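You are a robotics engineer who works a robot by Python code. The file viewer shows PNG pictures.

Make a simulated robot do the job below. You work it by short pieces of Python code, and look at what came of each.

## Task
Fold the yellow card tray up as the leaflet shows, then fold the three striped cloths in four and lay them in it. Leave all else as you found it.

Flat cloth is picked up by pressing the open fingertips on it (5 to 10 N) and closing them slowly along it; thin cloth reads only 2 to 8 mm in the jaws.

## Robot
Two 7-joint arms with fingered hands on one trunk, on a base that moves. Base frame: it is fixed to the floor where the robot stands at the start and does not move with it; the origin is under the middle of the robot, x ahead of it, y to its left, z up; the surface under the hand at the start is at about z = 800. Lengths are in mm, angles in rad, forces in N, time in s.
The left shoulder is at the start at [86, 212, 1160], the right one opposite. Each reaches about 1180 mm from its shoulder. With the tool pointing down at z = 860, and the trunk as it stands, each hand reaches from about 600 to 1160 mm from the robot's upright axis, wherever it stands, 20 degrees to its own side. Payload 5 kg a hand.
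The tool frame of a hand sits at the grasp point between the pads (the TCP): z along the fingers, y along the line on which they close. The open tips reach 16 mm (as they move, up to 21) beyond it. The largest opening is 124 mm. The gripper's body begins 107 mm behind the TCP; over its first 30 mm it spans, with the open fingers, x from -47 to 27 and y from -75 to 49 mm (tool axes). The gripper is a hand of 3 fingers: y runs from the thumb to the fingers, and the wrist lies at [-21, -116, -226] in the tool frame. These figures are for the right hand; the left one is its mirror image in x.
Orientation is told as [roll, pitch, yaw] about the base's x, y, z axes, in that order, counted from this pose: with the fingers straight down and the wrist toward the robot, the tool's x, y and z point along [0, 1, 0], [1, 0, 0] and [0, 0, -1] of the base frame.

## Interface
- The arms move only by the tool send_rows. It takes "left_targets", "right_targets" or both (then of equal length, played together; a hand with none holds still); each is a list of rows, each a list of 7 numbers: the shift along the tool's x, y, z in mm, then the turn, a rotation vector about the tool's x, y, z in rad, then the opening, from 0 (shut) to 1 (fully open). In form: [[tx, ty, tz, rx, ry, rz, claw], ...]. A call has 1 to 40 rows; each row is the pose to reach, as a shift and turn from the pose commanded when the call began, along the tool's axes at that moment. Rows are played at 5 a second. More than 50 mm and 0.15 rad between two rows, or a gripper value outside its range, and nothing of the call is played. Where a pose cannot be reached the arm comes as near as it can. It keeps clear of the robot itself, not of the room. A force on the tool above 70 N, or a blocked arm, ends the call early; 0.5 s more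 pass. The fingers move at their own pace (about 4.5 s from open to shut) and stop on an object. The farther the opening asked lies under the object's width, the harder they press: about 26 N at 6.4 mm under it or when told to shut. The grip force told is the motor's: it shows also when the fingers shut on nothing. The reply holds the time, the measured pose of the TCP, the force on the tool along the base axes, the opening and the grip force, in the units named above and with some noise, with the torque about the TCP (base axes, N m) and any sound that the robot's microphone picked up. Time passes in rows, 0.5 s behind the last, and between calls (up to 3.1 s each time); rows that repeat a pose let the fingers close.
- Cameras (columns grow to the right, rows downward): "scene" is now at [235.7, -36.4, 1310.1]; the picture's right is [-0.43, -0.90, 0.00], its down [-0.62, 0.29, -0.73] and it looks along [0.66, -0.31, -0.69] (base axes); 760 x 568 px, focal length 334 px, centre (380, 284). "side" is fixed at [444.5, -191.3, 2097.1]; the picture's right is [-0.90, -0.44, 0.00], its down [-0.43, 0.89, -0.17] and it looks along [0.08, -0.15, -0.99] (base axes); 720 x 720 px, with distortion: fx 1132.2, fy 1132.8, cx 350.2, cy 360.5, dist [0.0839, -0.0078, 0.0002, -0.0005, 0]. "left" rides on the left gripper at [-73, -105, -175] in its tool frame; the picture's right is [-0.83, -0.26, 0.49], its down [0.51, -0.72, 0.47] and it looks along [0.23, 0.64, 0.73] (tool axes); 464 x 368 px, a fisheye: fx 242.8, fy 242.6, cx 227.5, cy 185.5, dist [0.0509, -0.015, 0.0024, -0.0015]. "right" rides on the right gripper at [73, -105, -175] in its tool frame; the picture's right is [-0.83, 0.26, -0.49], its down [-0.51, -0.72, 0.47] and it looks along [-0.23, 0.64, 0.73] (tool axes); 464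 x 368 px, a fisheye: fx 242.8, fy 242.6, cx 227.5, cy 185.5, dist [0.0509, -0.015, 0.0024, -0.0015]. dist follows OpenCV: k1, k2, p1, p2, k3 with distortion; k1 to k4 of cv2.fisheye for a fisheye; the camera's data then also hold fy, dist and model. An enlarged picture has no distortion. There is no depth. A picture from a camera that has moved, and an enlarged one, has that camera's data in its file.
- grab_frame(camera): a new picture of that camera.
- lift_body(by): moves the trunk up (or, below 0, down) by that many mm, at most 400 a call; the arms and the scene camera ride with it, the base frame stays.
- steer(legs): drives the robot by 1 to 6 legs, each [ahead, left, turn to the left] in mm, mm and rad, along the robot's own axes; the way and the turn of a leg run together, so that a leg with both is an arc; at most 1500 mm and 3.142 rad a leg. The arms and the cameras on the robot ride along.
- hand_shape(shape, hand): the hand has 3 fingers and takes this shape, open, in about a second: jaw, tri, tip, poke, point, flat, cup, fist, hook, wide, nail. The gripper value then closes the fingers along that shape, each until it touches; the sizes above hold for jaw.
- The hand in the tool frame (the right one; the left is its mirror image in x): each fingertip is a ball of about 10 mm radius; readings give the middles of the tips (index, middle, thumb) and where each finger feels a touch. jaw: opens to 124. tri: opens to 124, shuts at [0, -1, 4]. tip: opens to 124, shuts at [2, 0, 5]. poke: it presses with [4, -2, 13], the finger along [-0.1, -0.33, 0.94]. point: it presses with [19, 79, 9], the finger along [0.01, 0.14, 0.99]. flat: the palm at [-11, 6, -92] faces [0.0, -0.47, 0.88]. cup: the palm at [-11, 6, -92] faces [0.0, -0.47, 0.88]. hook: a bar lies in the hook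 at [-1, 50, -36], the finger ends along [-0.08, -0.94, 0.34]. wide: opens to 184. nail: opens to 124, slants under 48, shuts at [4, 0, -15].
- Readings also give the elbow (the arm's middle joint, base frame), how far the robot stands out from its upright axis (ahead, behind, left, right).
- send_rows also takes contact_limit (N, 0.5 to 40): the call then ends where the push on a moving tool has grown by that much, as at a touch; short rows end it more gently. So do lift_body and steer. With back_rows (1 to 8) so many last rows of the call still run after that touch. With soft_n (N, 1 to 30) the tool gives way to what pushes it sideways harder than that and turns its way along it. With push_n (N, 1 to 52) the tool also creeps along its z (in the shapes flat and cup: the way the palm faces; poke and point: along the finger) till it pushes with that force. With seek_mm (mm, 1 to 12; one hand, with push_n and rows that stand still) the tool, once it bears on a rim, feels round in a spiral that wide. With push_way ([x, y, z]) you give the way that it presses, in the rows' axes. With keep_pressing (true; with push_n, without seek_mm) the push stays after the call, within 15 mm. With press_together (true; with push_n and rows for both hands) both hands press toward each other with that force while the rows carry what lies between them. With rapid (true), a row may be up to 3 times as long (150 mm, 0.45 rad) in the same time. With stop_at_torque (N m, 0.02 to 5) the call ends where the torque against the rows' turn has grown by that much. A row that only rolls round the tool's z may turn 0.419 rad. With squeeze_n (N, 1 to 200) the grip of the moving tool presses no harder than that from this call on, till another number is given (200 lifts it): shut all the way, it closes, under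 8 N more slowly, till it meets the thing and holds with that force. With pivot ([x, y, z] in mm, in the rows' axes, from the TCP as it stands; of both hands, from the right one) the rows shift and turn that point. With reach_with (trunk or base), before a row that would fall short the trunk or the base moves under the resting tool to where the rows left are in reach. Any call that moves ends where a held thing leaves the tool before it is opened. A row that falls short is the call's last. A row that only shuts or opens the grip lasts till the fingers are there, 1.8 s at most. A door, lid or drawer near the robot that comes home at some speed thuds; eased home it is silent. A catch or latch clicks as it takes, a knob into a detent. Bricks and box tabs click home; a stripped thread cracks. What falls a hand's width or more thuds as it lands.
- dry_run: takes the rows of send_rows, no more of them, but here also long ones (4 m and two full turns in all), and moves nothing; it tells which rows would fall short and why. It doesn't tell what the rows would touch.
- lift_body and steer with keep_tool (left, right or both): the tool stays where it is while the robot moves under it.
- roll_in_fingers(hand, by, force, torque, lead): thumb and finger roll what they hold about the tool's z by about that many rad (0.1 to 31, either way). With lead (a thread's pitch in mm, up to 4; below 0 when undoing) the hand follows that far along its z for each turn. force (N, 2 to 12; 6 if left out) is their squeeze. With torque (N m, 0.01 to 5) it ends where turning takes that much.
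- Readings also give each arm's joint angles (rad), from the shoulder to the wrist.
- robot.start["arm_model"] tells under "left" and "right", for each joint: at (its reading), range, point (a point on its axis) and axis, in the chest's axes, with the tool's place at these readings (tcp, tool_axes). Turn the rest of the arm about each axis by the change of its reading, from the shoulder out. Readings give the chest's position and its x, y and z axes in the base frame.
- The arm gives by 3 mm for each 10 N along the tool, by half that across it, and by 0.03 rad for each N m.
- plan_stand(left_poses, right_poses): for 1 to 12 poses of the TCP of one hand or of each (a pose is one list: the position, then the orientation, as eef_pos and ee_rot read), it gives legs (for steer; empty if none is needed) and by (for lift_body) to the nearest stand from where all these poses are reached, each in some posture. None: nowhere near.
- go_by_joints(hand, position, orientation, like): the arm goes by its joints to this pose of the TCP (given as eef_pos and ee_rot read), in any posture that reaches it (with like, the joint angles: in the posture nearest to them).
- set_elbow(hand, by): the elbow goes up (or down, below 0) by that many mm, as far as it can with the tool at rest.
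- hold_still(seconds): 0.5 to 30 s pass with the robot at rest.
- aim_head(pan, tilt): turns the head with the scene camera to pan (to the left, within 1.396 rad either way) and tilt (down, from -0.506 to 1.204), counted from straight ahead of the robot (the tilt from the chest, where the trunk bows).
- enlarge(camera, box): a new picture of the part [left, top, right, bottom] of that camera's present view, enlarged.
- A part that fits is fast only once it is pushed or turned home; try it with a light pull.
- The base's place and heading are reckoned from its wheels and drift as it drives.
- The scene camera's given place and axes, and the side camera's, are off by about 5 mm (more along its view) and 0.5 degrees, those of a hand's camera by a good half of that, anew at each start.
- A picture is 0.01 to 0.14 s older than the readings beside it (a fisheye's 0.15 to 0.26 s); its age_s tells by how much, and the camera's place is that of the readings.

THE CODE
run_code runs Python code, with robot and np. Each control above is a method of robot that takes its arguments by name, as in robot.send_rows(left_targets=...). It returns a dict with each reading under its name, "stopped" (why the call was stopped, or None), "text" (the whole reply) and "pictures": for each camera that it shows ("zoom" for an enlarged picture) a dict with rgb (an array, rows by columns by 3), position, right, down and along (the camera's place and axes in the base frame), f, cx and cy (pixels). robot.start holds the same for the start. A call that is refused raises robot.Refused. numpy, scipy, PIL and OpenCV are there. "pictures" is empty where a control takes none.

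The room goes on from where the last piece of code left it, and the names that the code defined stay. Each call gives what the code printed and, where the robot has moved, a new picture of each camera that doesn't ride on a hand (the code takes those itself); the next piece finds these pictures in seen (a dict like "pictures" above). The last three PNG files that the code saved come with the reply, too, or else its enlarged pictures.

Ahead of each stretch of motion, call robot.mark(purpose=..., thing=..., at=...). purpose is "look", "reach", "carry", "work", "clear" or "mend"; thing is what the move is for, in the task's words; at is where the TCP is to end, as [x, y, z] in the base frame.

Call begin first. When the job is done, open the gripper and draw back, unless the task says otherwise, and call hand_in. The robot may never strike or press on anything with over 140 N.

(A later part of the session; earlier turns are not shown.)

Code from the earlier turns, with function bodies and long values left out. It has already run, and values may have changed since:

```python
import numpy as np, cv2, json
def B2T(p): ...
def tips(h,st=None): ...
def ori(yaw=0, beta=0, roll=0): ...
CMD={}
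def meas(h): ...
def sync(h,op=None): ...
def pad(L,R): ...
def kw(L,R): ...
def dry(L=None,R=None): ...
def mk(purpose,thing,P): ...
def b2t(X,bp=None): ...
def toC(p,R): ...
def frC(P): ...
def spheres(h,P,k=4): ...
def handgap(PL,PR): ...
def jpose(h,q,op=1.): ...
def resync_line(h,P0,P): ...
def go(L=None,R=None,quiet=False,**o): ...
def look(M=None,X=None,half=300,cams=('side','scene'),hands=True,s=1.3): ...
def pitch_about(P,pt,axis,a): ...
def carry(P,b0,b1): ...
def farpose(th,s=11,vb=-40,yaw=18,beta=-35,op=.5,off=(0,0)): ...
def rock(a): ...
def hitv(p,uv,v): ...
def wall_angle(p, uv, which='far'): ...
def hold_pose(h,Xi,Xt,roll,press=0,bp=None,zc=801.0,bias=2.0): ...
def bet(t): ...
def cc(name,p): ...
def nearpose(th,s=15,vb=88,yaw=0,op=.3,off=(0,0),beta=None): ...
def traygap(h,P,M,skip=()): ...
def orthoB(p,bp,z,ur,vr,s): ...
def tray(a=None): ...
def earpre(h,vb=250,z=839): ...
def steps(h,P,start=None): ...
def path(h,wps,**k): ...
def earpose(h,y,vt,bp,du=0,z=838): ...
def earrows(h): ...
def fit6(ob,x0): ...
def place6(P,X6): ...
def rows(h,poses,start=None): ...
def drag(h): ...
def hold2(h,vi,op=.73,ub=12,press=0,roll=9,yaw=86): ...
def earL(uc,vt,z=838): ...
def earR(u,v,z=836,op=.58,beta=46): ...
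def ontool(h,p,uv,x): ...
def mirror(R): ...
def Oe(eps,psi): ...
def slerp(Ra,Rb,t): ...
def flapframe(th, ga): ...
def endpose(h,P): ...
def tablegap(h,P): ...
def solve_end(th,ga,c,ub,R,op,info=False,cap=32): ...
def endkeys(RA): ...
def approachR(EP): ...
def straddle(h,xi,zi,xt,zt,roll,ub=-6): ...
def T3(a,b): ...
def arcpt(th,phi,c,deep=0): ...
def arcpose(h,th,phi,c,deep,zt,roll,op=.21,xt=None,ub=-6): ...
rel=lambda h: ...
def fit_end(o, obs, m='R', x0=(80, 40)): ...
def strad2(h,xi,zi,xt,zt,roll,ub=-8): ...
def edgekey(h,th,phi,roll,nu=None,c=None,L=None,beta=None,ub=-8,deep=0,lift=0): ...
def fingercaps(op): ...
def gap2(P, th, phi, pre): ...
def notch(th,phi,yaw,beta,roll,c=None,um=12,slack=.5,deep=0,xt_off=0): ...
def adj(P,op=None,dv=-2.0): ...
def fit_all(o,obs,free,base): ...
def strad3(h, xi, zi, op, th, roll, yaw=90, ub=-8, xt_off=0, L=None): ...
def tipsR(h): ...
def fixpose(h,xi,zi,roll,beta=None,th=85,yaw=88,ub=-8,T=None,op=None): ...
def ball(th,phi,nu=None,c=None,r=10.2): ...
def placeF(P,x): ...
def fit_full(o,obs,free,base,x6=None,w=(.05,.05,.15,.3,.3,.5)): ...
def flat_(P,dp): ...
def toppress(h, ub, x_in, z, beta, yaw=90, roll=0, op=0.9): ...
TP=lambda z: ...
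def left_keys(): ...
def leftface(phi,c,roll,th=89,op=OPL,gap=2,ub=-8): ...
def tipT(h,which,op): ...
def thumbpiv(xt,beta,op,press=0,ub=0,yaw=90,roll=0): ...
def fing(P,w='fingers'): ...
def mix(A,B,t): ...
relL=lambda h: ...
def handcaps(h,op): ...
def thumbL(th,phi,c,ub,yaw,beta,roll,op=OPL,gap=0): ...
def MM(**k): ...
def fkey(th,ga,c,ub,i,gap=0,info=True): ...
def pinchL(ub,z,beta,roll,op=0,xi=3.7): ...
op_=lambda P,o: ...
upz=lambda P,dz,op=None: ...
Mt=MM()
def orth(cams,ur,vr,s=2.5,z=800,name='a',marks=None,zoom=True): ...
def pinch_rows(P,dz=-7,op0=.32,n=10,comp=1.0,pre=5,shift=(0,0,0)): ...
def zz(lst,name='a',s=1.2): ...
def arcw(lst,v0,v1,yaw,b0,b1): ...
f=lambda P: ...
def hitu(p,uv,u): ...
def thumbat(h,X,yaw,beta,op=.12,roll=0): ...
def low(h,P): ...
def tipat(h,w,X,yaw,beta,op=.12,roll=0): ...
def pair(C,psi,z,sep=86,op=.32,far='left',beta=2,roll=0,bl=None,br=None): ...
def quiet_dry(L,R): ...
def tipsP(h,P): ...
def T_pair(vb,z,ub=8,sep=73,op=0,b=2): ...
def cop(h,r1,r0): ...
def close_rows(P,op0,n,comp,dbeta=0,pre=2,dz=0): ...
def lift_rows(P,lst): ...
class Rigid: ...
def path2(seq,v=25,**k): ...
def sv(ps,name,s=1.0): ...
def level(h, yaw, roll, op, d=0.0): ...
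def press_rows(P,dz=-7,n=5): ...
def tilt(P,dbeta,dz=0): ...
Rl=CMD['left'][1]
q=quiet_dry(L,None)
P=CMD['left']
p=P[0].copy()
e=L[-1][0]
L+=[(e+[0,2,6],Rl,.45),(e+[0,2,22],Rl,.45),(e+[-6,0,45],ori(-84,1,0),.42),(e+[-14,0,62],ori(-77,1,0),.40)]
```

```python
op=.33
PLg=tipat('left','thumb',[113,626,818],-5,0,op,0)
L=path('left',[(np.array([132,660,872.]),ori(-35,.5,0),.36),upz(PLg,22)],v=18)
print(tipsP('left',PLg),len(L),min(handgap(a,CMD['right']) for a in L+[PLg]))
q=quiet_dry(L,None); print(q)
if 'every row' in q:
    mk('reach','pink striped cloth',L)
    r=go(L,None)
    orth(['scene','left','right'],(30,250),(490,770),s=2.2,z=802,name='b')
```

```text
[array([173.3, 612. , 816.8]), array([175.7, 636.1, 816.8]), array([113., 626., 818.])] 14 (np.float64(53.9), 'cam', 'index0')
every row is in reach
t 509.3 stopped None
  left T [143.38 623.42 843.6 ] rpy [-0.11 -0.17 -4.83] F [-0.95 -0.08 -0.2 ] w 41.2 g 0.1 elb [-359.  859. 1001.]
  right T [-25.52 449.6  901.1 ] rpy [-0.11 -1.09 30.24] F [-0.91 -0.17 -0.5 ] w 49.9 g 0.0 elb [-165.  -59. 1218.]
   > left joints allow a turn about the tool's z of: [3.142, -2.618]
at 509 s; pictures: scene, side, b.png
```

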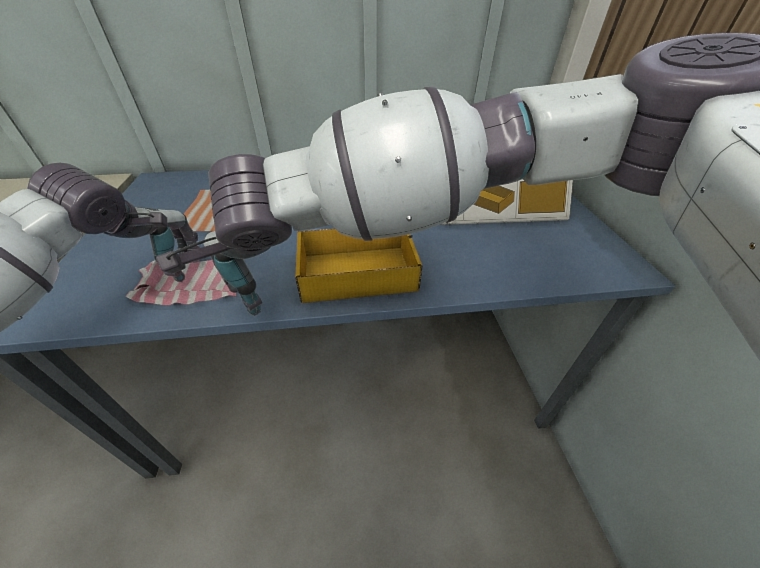

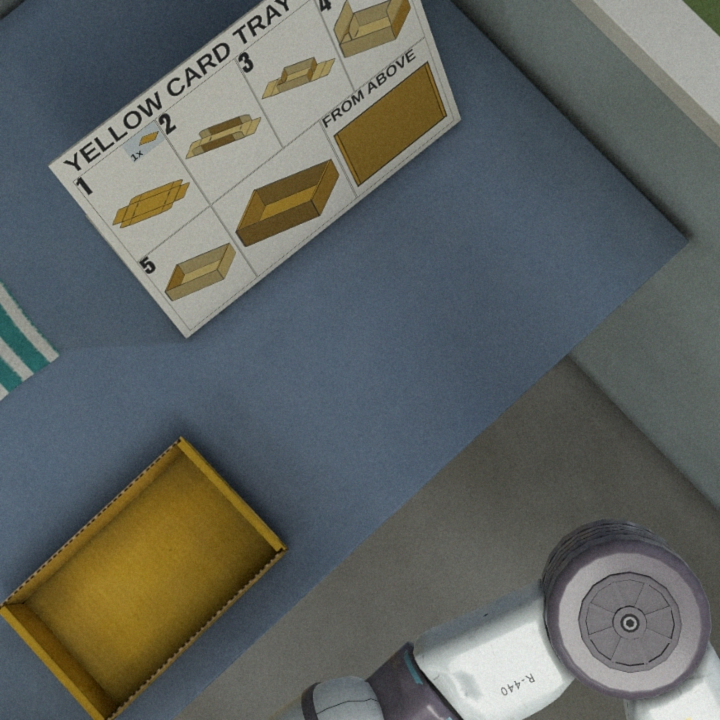

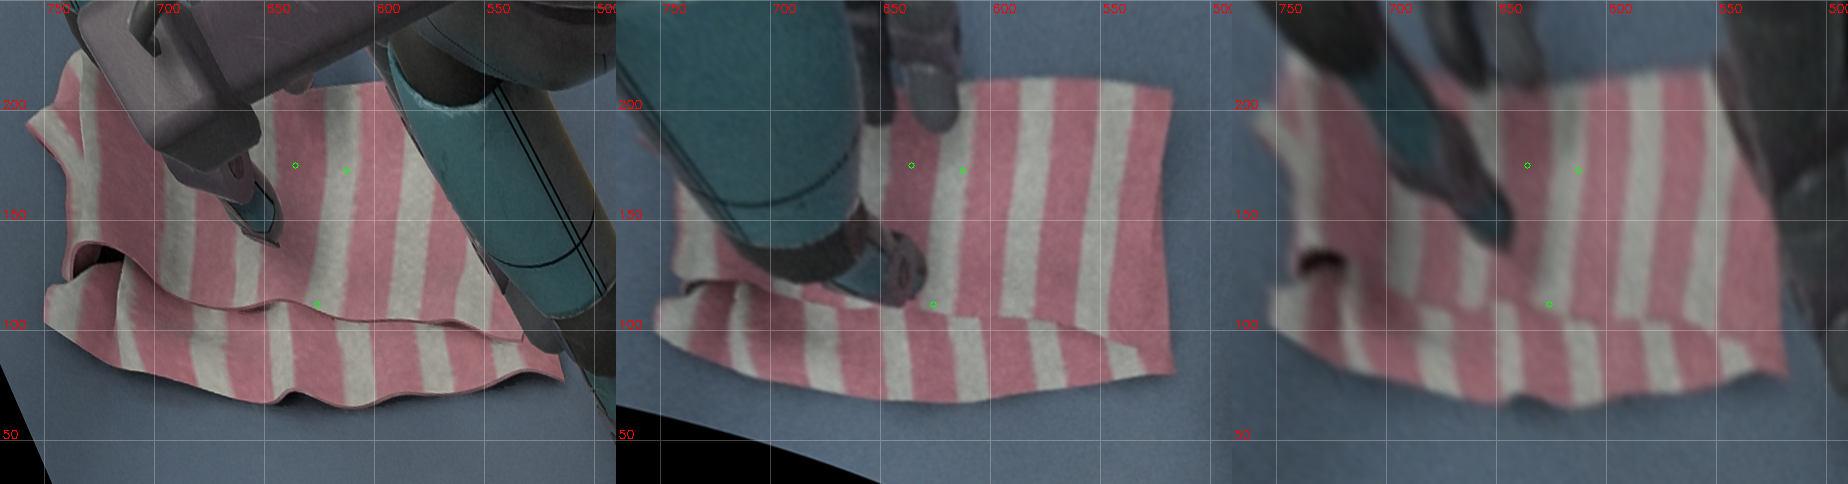

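```python
L=path('left',[PLg],v=9)
mk('reach','pink striped cloth',L)
r=go(L,None,quiet=True)
if not r['stopped']:
    L=pinch_rows(CMD['left'],-6.5,op,11,-1,pre=4)
    mk('work','pink striped cloth',L)
    r2=go(L,None,push_n=5); CMD['left']=op_(CMD['left'],0)
    print(cop('left',r2,r))
    if not r2['stopped']:
        P=CMD['left']; L=[(P[0]+[du,0,z],P[1],0) for z,du in((3,0),(8,0),(16,1),(26,3),(36,6))]
        mk('work','pink striped cloth',L)
        r=go(L,None)
zz([('scene',[140,625,820],125),('left',[140,615,820],110),('right',[130,625,820],130)],name='a',s=1.0)
```

```text
t 514.6 stopped None
  left T [162.09 621.62 814.4 ] rpy [-0.06 -0.11 -4.94] F [-1.68  0.37  5.7 ] w 7.0 g 26.2 elb [-348.  844.  987.]
  right T [-26.02 449.49 901.6 ] rpy [-0.11 -1.09 30.24] F [-1.05 -0.34 -0.6 ] w 49.9 g 0.0 elb [-165.  -59. 1218.]
   > left joints allow a turn about the tool's z of: [2.443, -2.793]
(array([ 0.2, -1.3, -6. ]), np.float64(1.8), np.float64(4.0))
t 516.9 stopped None
  left T [168.35 621.47 846.1 ] rpy [-0.06  0.   -4.94] F [-0.5 -0.1 -0.3] w 5.2 g 25.5 elb [-339.  842.  997.]
  right T [-25.48 449.5  900.9 ] rpy [-0.11 -1.09 30.24] F [-0.96 -0.3  -0.7 ] w 49.9 g 0.1 elb [-165.  -59. 1218.]
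   > left joints allow a turn about the tool's z of: [2.269, -2.793]
at 517 s; pictures: scene, side, a.png
```

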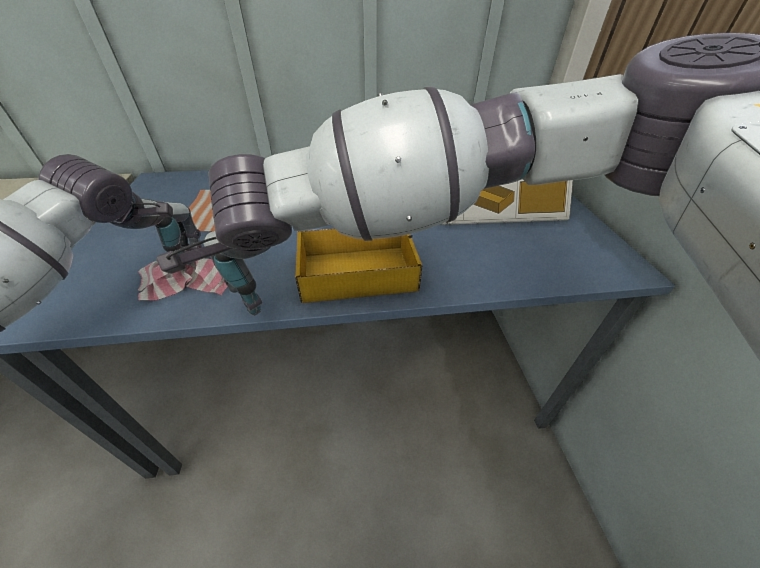

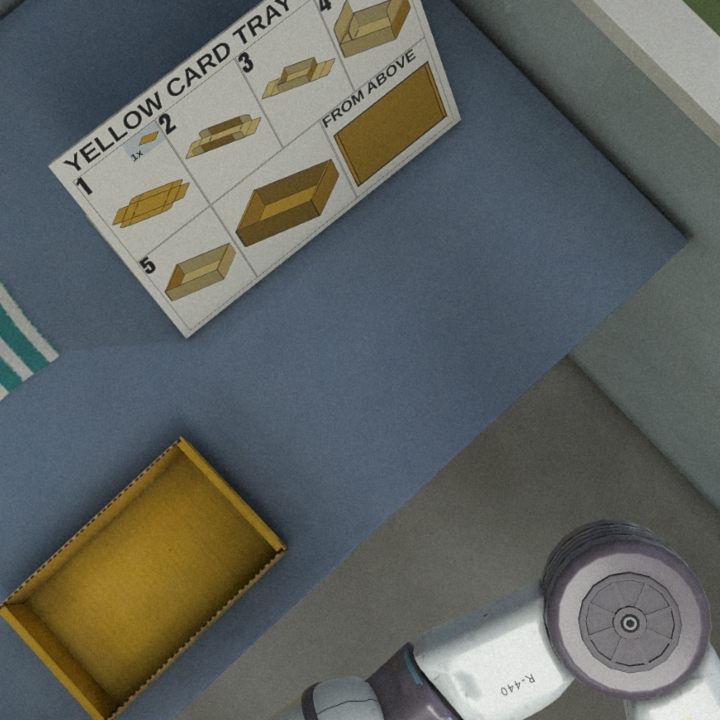

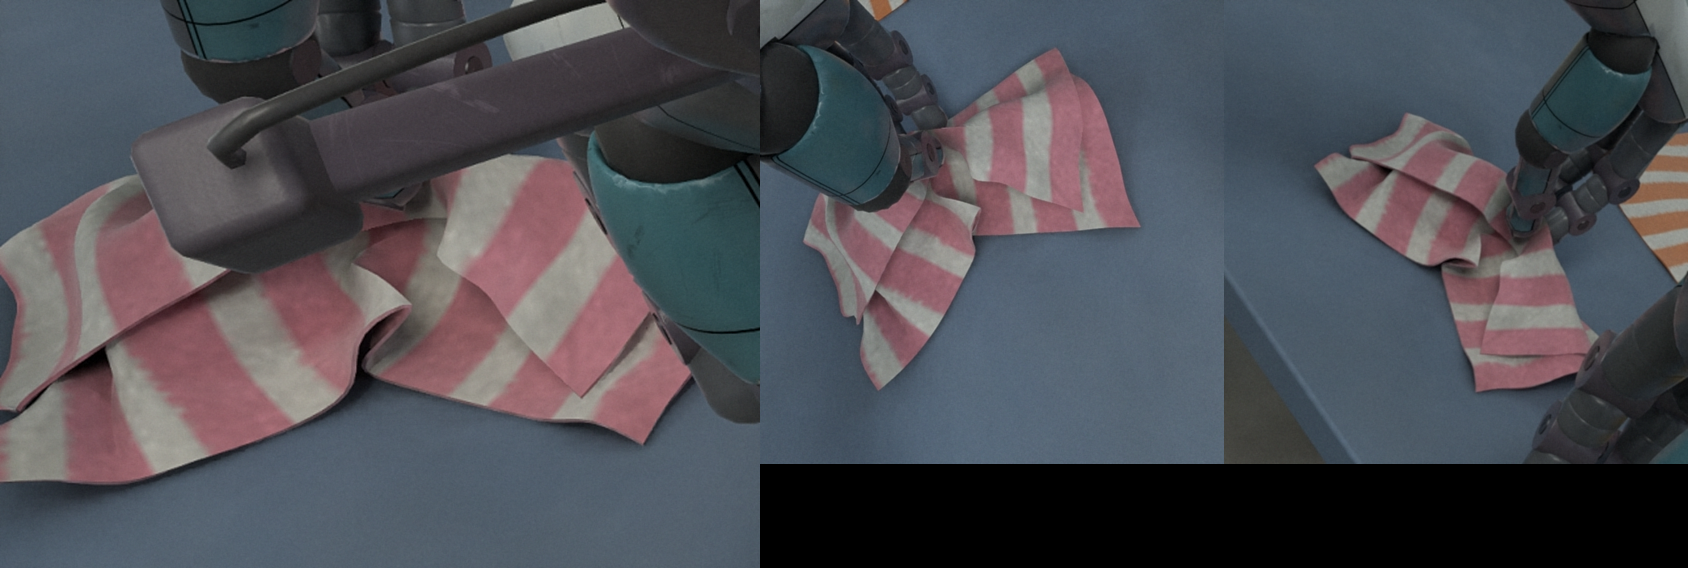

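```python
zz([('right',[150,620,825],60),('left',[150,615,825],60),('scene',[140,615,825],55)],name='a',s=1.1)
orth(['scene','left','right'],(30,250),(490,770),s=2.2,z=802,name='b')
```

```text
at 517 s; pictures: a.png, b.png
```

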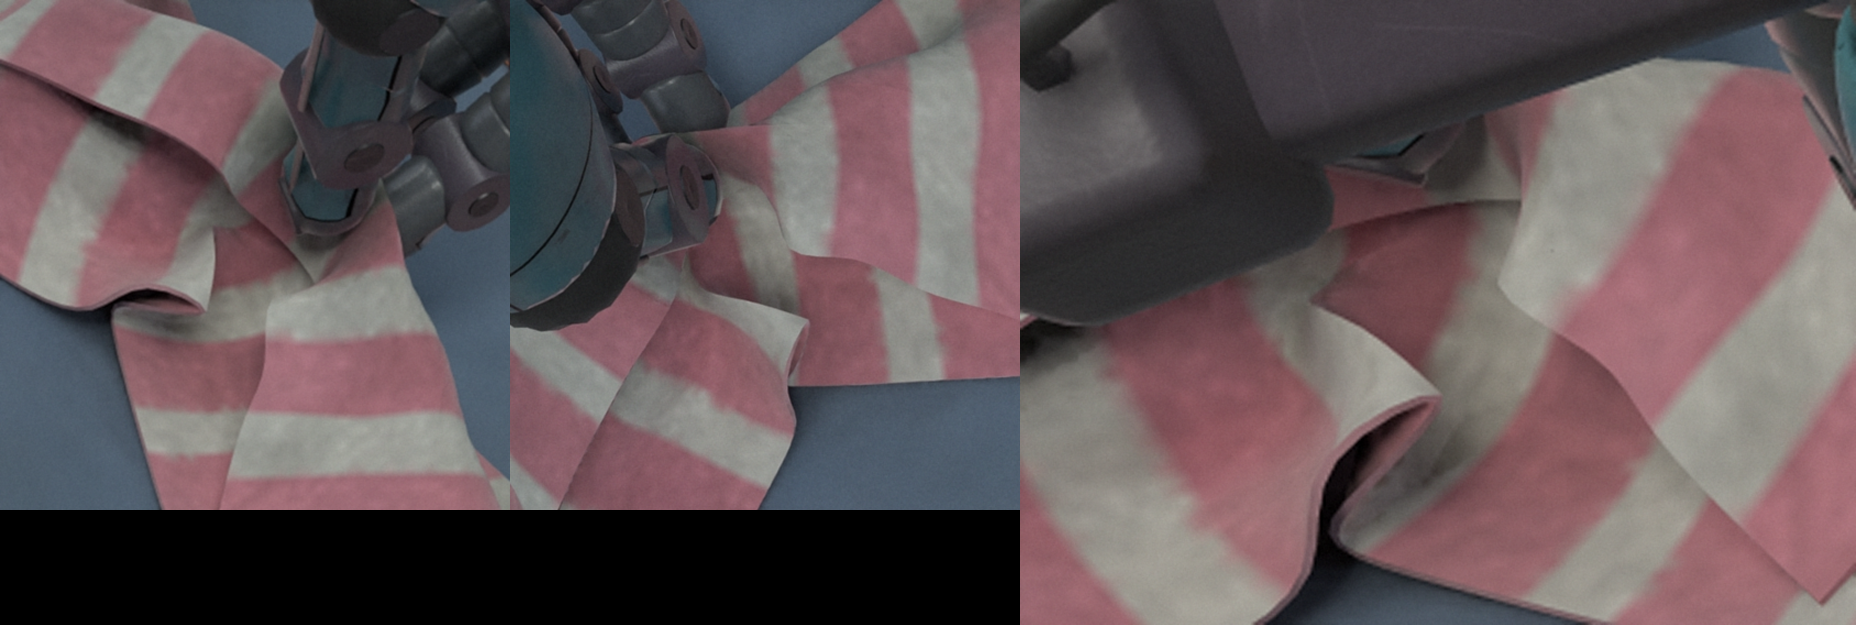

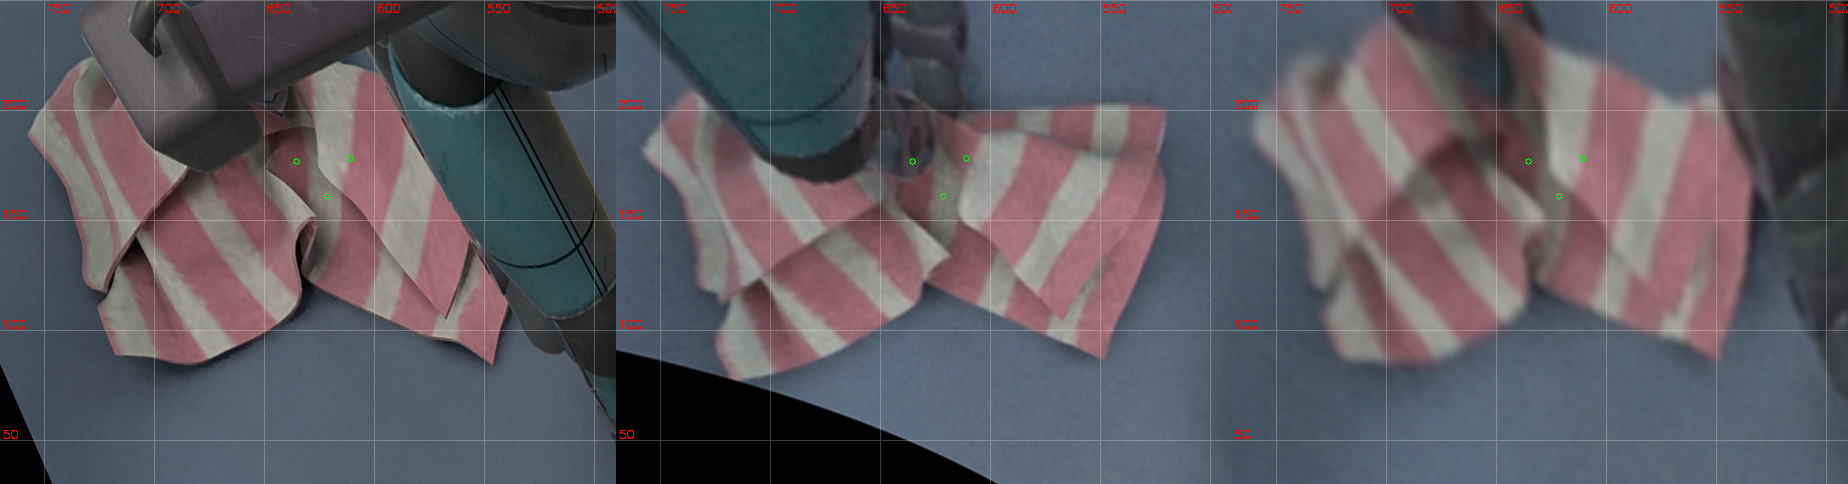

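```python
sync('left',0)
PRp=tipat('right','index',[98,553,812],75,-4,.12,-28)
print(tipsP('right',PRp),handgap(CMD['left'],PRp))
R=path('right',[(np.array([50,510,870.]),ori(60,-2,-18),.2),upz(PRp,18),PRp],v=20)
print(len(R),min(handgap(CMD['left'],b) for b in R),quiet_dry(None,R))
```

```text
[array([ 98., 553., 812.]), array([118.9, 548.4, 823.3]), array([ 95.8, 517.2, 819.6])] (np.float64(13.4), 'thumb2', 'middle0')
12 (np.float64(8.5), 'thumb1', 'middle0') every row is in reach
at 517 s; pictures: scene, side
```

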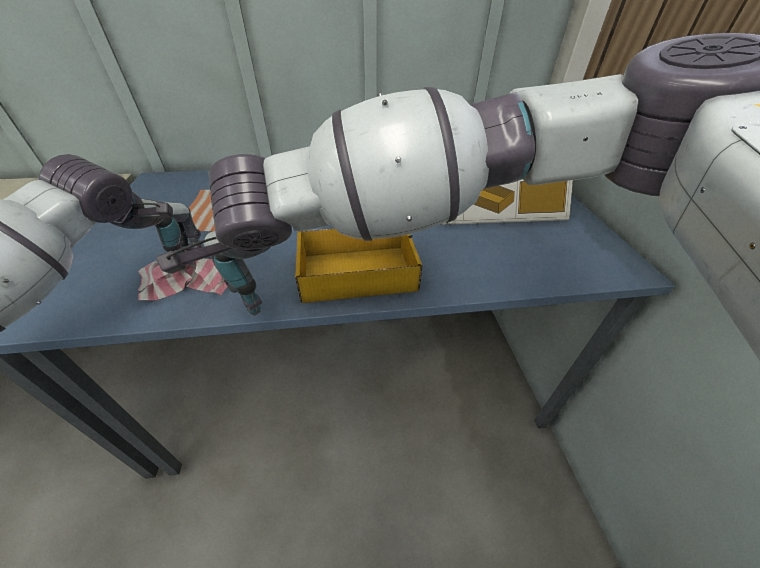

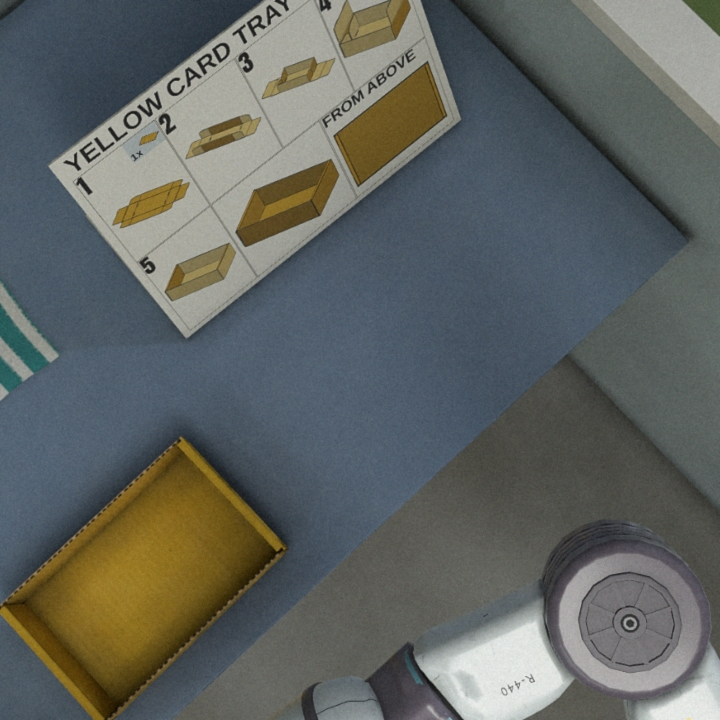

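```python
best=[]
for yaw in(30,40,50,60,75,90):
  for roll in(-20,-28,-34):
    for b in(-4,0,4):
      P=tipat('right','index',[98,553,812],yaw,b,.12,roll); t=tipsP('right',P)
      if t[2][2]<815.5: continue
      best.append((handgap(CMD['left'],P)[0],handgap(CMD['left'],upz(P,10))[0],yaw,roll,b))
for x in sorted(best,reverse=True)[:8]: print(x)
```

```text
(np.float64(24.4), np.float64(20.4), 90, -34, 0)
(np.float64(23.3), np.float64(20.1), 90, -34, -4)
(np.float64(20.7), np.float64(18.1), 90, -28, 0)
(np.float64(19.5), np.float64(16.3), 90, -28, -4)
(np.float64(18.0), np.float64(15.4), 75, -34, 0)
(np.float64(17.4), np.float64(11.0), 50, -20, 0)
(np.float64(17.1), np.float64(17.0), 60, -20, 0)
(np.float64(16.7), np.float64(13.8), 90, -20, 0)
at 517 s; pictures: none, as the robot has not moved
```

```python
PRp=tipat('right','index',[98,553,814],88,-1,.12,-29)
R=path('right',[(np.array([35,495,865.]),ori(62,-1,-18),.2),(PRp[0]+[-12,-12,14],PRp[1],.12),PRp],v=20)
print(tipsP('right',PRp),len(R),min(handgap(CMD['left'],b) for b in R))
q=quiet_dry(None,R); print(q)
if 'every row' in q and min(handgap(CMD['left'],b) for b in R)[0]>14:
    mk('reach','pink striped cloth',R)
    r=go(None,R,quiet=True)
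    orth(['scene','left','right'],(50,170),(500,640),s=4,z=801,name='b')
    print(B2T(tips('right')).round(1))
```

```text
[array([ 98., 553., 814.]), array([119.2, 552.6, 825.7]), array([103.8, 517.2, 819.9])] 14 (np.float64(19.3), 'thumb2', 'middle0')
every row is in reach
[[ 98.3 552.2 815. ]
 [118.7 552.6 826.6]
 [102.9 517.  821.9]]
at 521 s; pictures: scene, side, b.png
```

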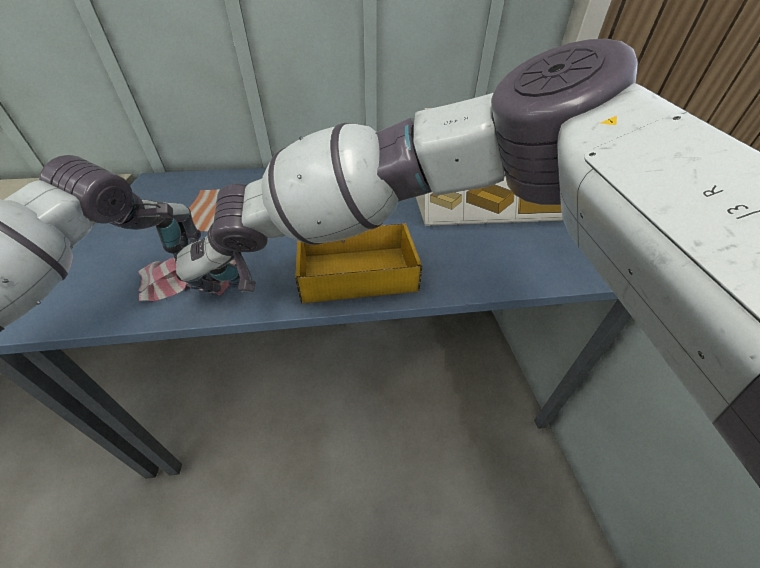

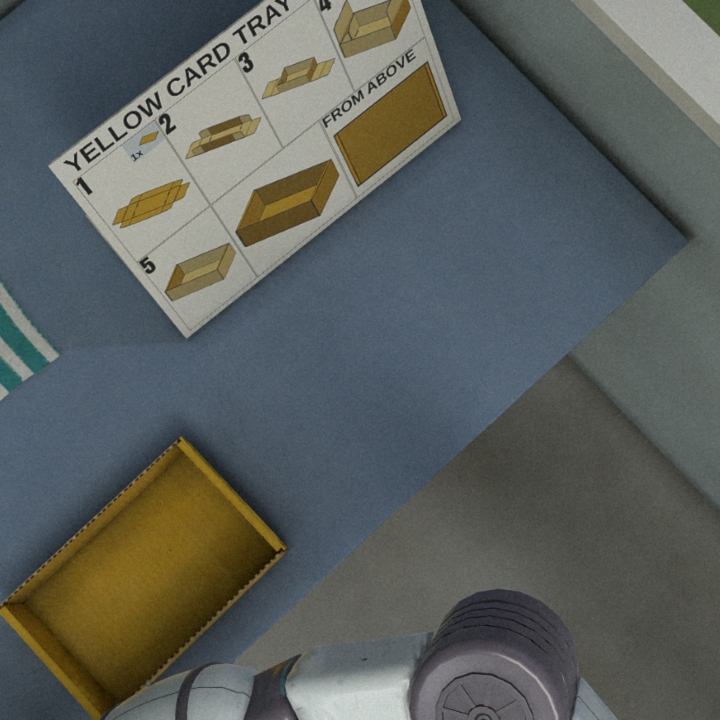

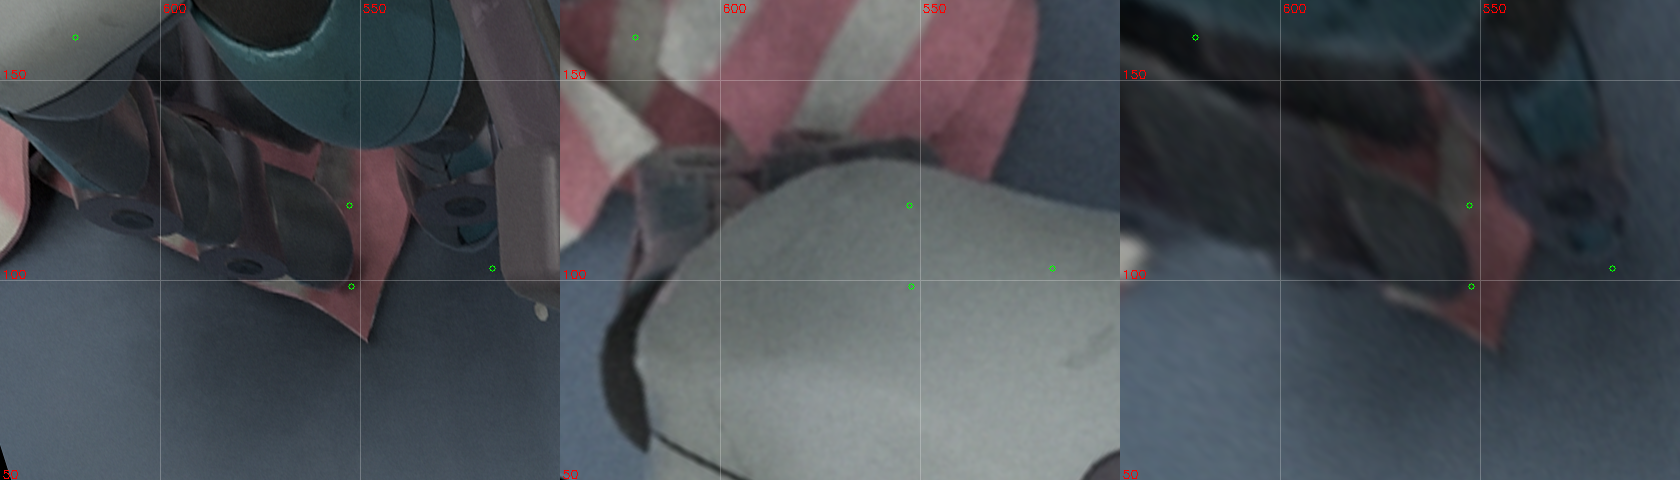

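```python
PR_=CMD['right']
mk('mend','pink striped cloth',[upz(PR_,-8)])
r=go(None,[upz(PR_,-4),upz(PR_,-7),upz(PR_,-8.5)])
if not r['stopped']:
    Rl=CMD['left'][1]
    L=path('left',[(np.array([178,628,862.]),Rl,0),(np.array([190,636,880.]),Rl,0)],v=6)
    mk('mend','pink striped cloth',L)
    r=go(L,None,squeeze_n=4)
zz([('scene',[150,625,830],125),('left',[150,615,830],110),('right',[140,610,830],110)],name='a',s=1.0)
```

```text
t 522.3 stopped None
  left T [167.85 621.37 846.4 ] rpy [-0.06 -0.11 -4.94] F [-0.5 -0.1 -0.3] w 5.2 g 26.0 elb [-340.  843. 1001.]
  right T [102.33 536.72 818.5 ] rpy [-29.11   0.57  88.05] F [ 0.62 -0.17  6.6 ] w 15.7 g 0.1 elb [-147.   51. 1203.]
   > right_touch: [[13.3, 17.8, 16.1], -, -]
   > right joints allow a turn about the tool's z of: [2.443, 0.0]
t 524.6 stopped None
  left T [189.29 635.85 880.8 ] rpy [-0.06 -0.11 -4.94] F [-0.63 -0.05 -0.5 ] w 0.0 g 3.7 elb [-324.  835. 1014.]
  right T [102.2  536.02 818.7 ] rpy [-29.11   0.57  88.05] F [-0.8  -1.43  7.6 ] w 15.9 g 0.0 elb [-146.   50. 1203.]
   > right_touch: [[13.1, 18.0, 15.8], -, -]
   > left joints allow a turn about the tool's z of: [1.92, -2.793]
at 525 s; pictures: scene, side, a.png
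```

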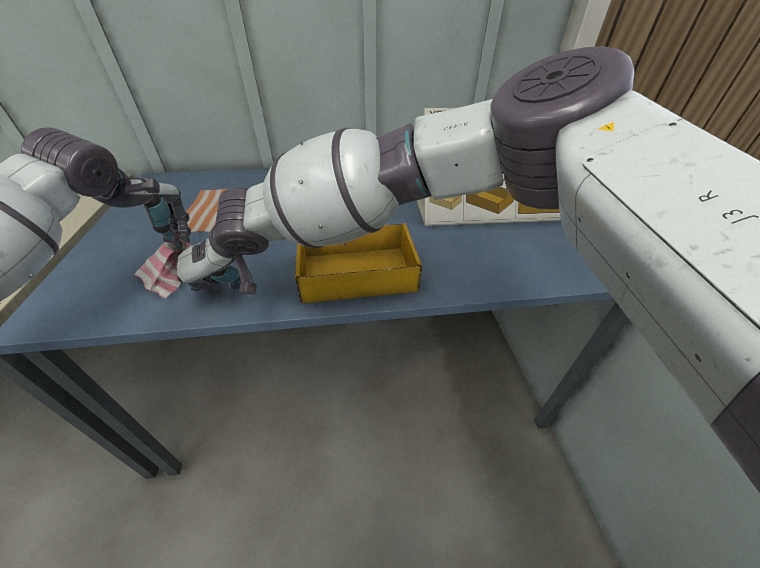

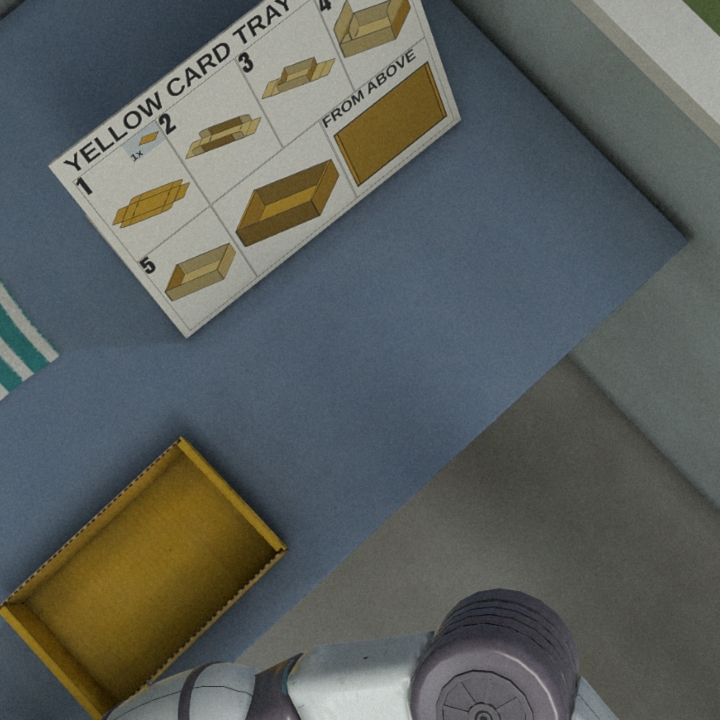

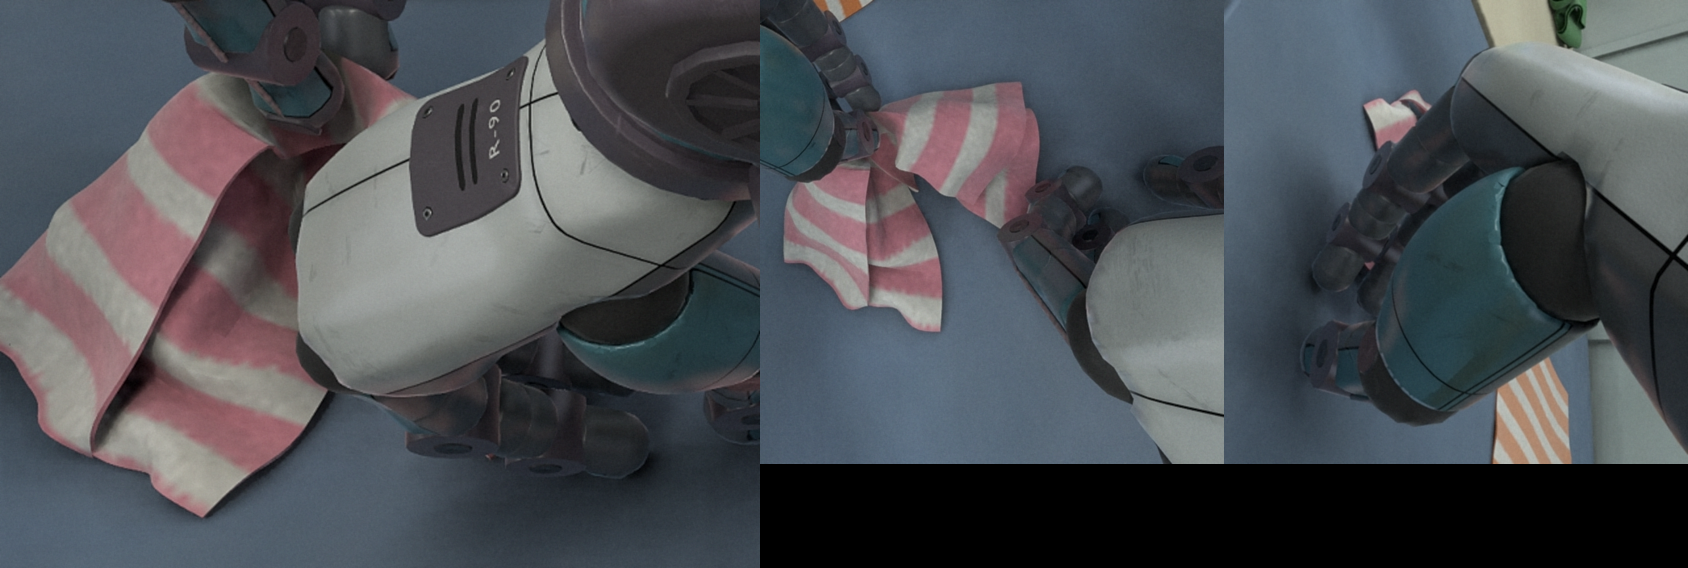

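```python
zz([('left',[170,625,840],60),('scene',[170,640,850],60)],name='a',s=1.3)
orth(['scene','left'],(50,270),(500,780),s=2.5,z=801,name='b')
```

```text
at 525 s; pictures: a.png, b.png
```

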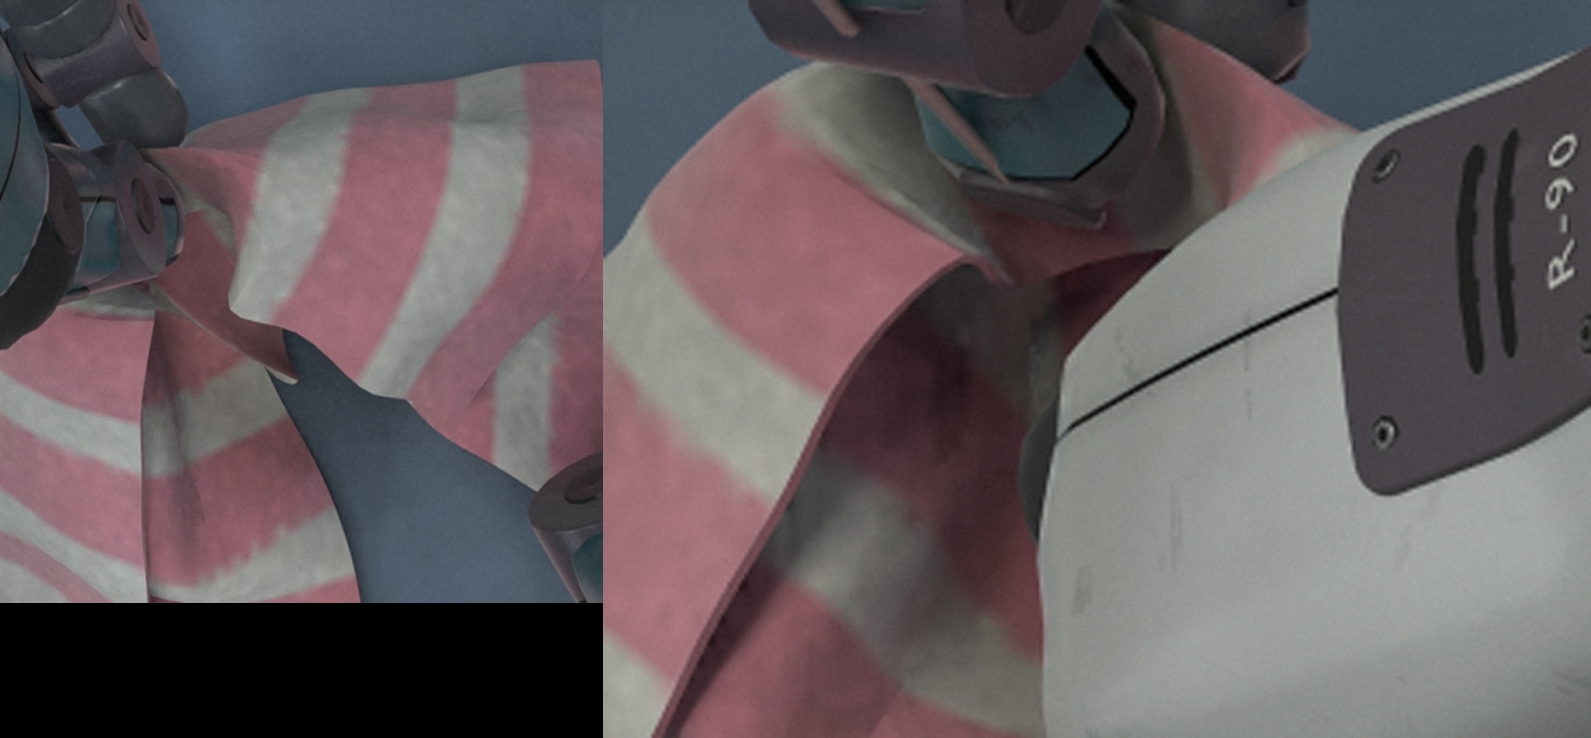

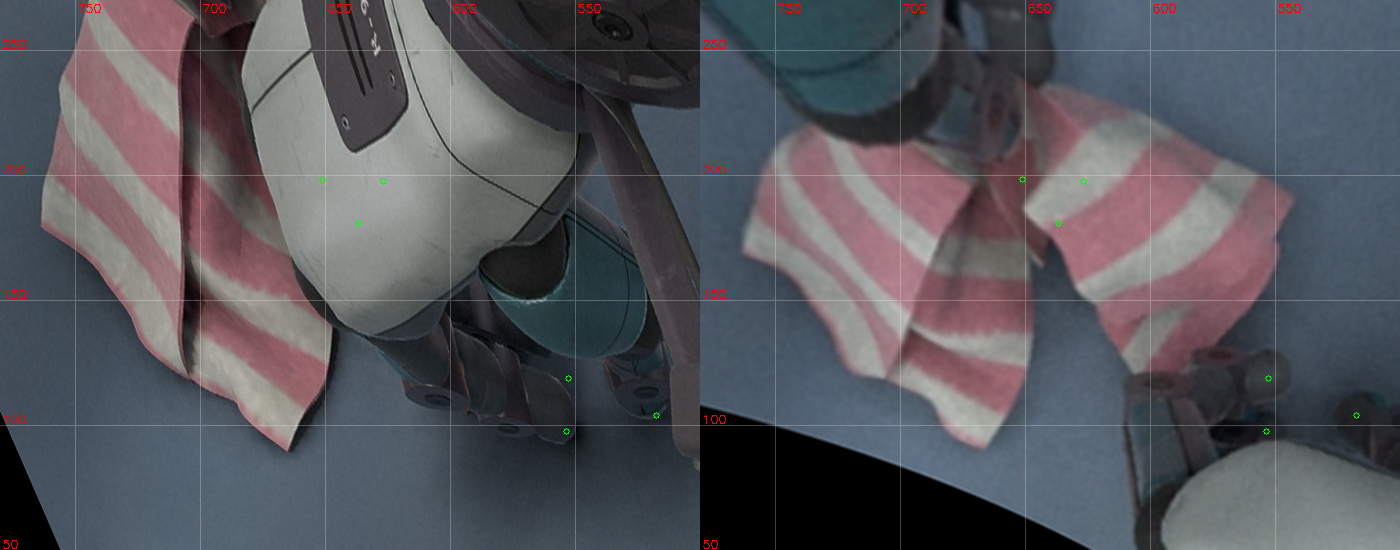

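```python
P=CMD['left']; Rl=P[1]
L=[(np.array(p,float),Rl,o) for p,o in(([196,636,868],0),([204,636,854],0),([210,636,842],0),([212,636,836],.06),([212,636,836],.14),([212,636,838],.22),([210,636,848],.3),([205,638,866],.36))]
L+=path('left',[(np.array([170,655,895.]),ori(25,1,0),.38)],v=20,start=L[-1])
PR_=CMD['right']
R=path('right',[upz(PR_,10,.14),(np.array([70,500,865.]),ori(75,0,-20),.25),(np.array([20,400,925.]),ori(30,1,0),.36)],v=20)
print(len(L),len(R),min(handgap(a,b) for a,b in zip(*pad(L,R))),min(traygap('right',a,Mt) for a in R))
PLg=tipat('left','thumb',[122,655,818],78,1,.38,0)
print(handgap(PLg,R[-1]),quiet_dry(L+[upz(PLg,40),PLg],R))
```

```text
15 14 (np.float64(35.7), 'cam', 'palm') (46.2, 'middle2', 'L')
(np.float64(90.3), 'wrist2', 'index0') every row is in reach
at 525 s; pictures: scene, side
```

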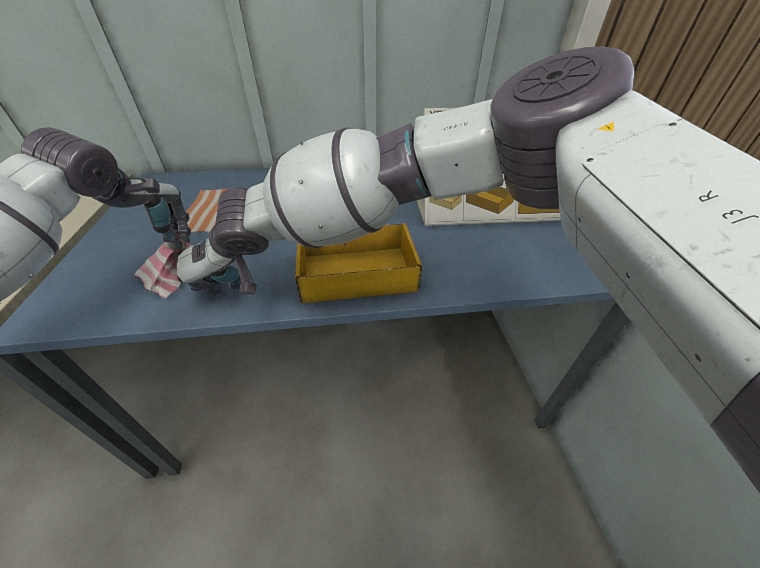

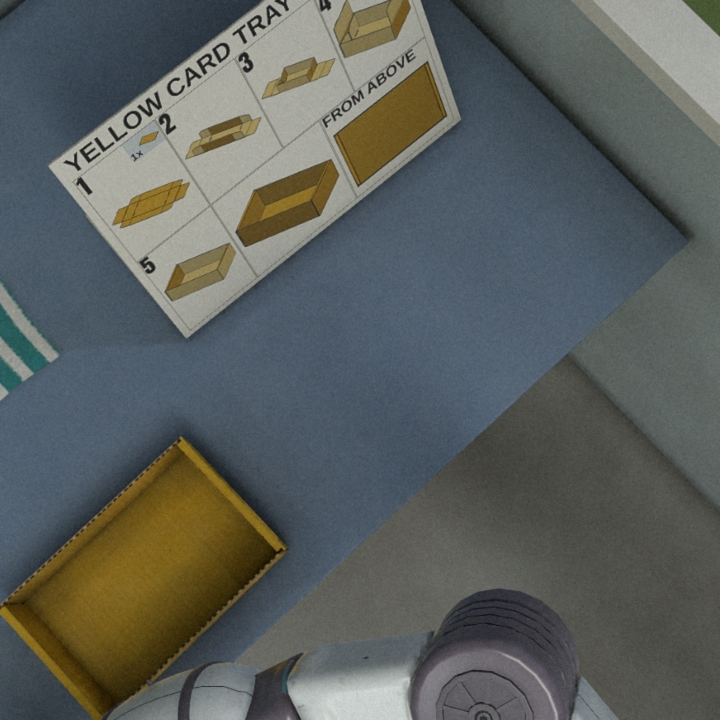

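```python
mk('clear','pink striped cloth',L)
r=go(L,R,squeeze_n=200)
orth(['scene','left','right'],(50,280),(500,790),s=2.1,z=801,name='b')
zz([('scene',[150,650,805],130),('left',[150,650,805],120)],name='a',s=1.1)
```

```text
t 528.8 stopped None
  left T [170.16 654.65 895.6 ] rpy [ 0.   -1.09 25.25] F [-0.41 -0.07  0.  ] w 44.9 g 0.1 elb [-322.  833. 1010.]
  right T [ 19.87 399.61 925.6 ] rpy [ 0.   -0.97 30.12] F [-0.81 -0.13 -0.7 ] w 44.1 g 0.0 elb [-184.  -92. 1261.]
   > left joints allow a turn about the tool's z of: [2.793, -2.443]
   > right joints allow a turn about the tool's z of: [2.269, -3.491]
at 529 s; pictures: scene, side, b.png, a.png
```

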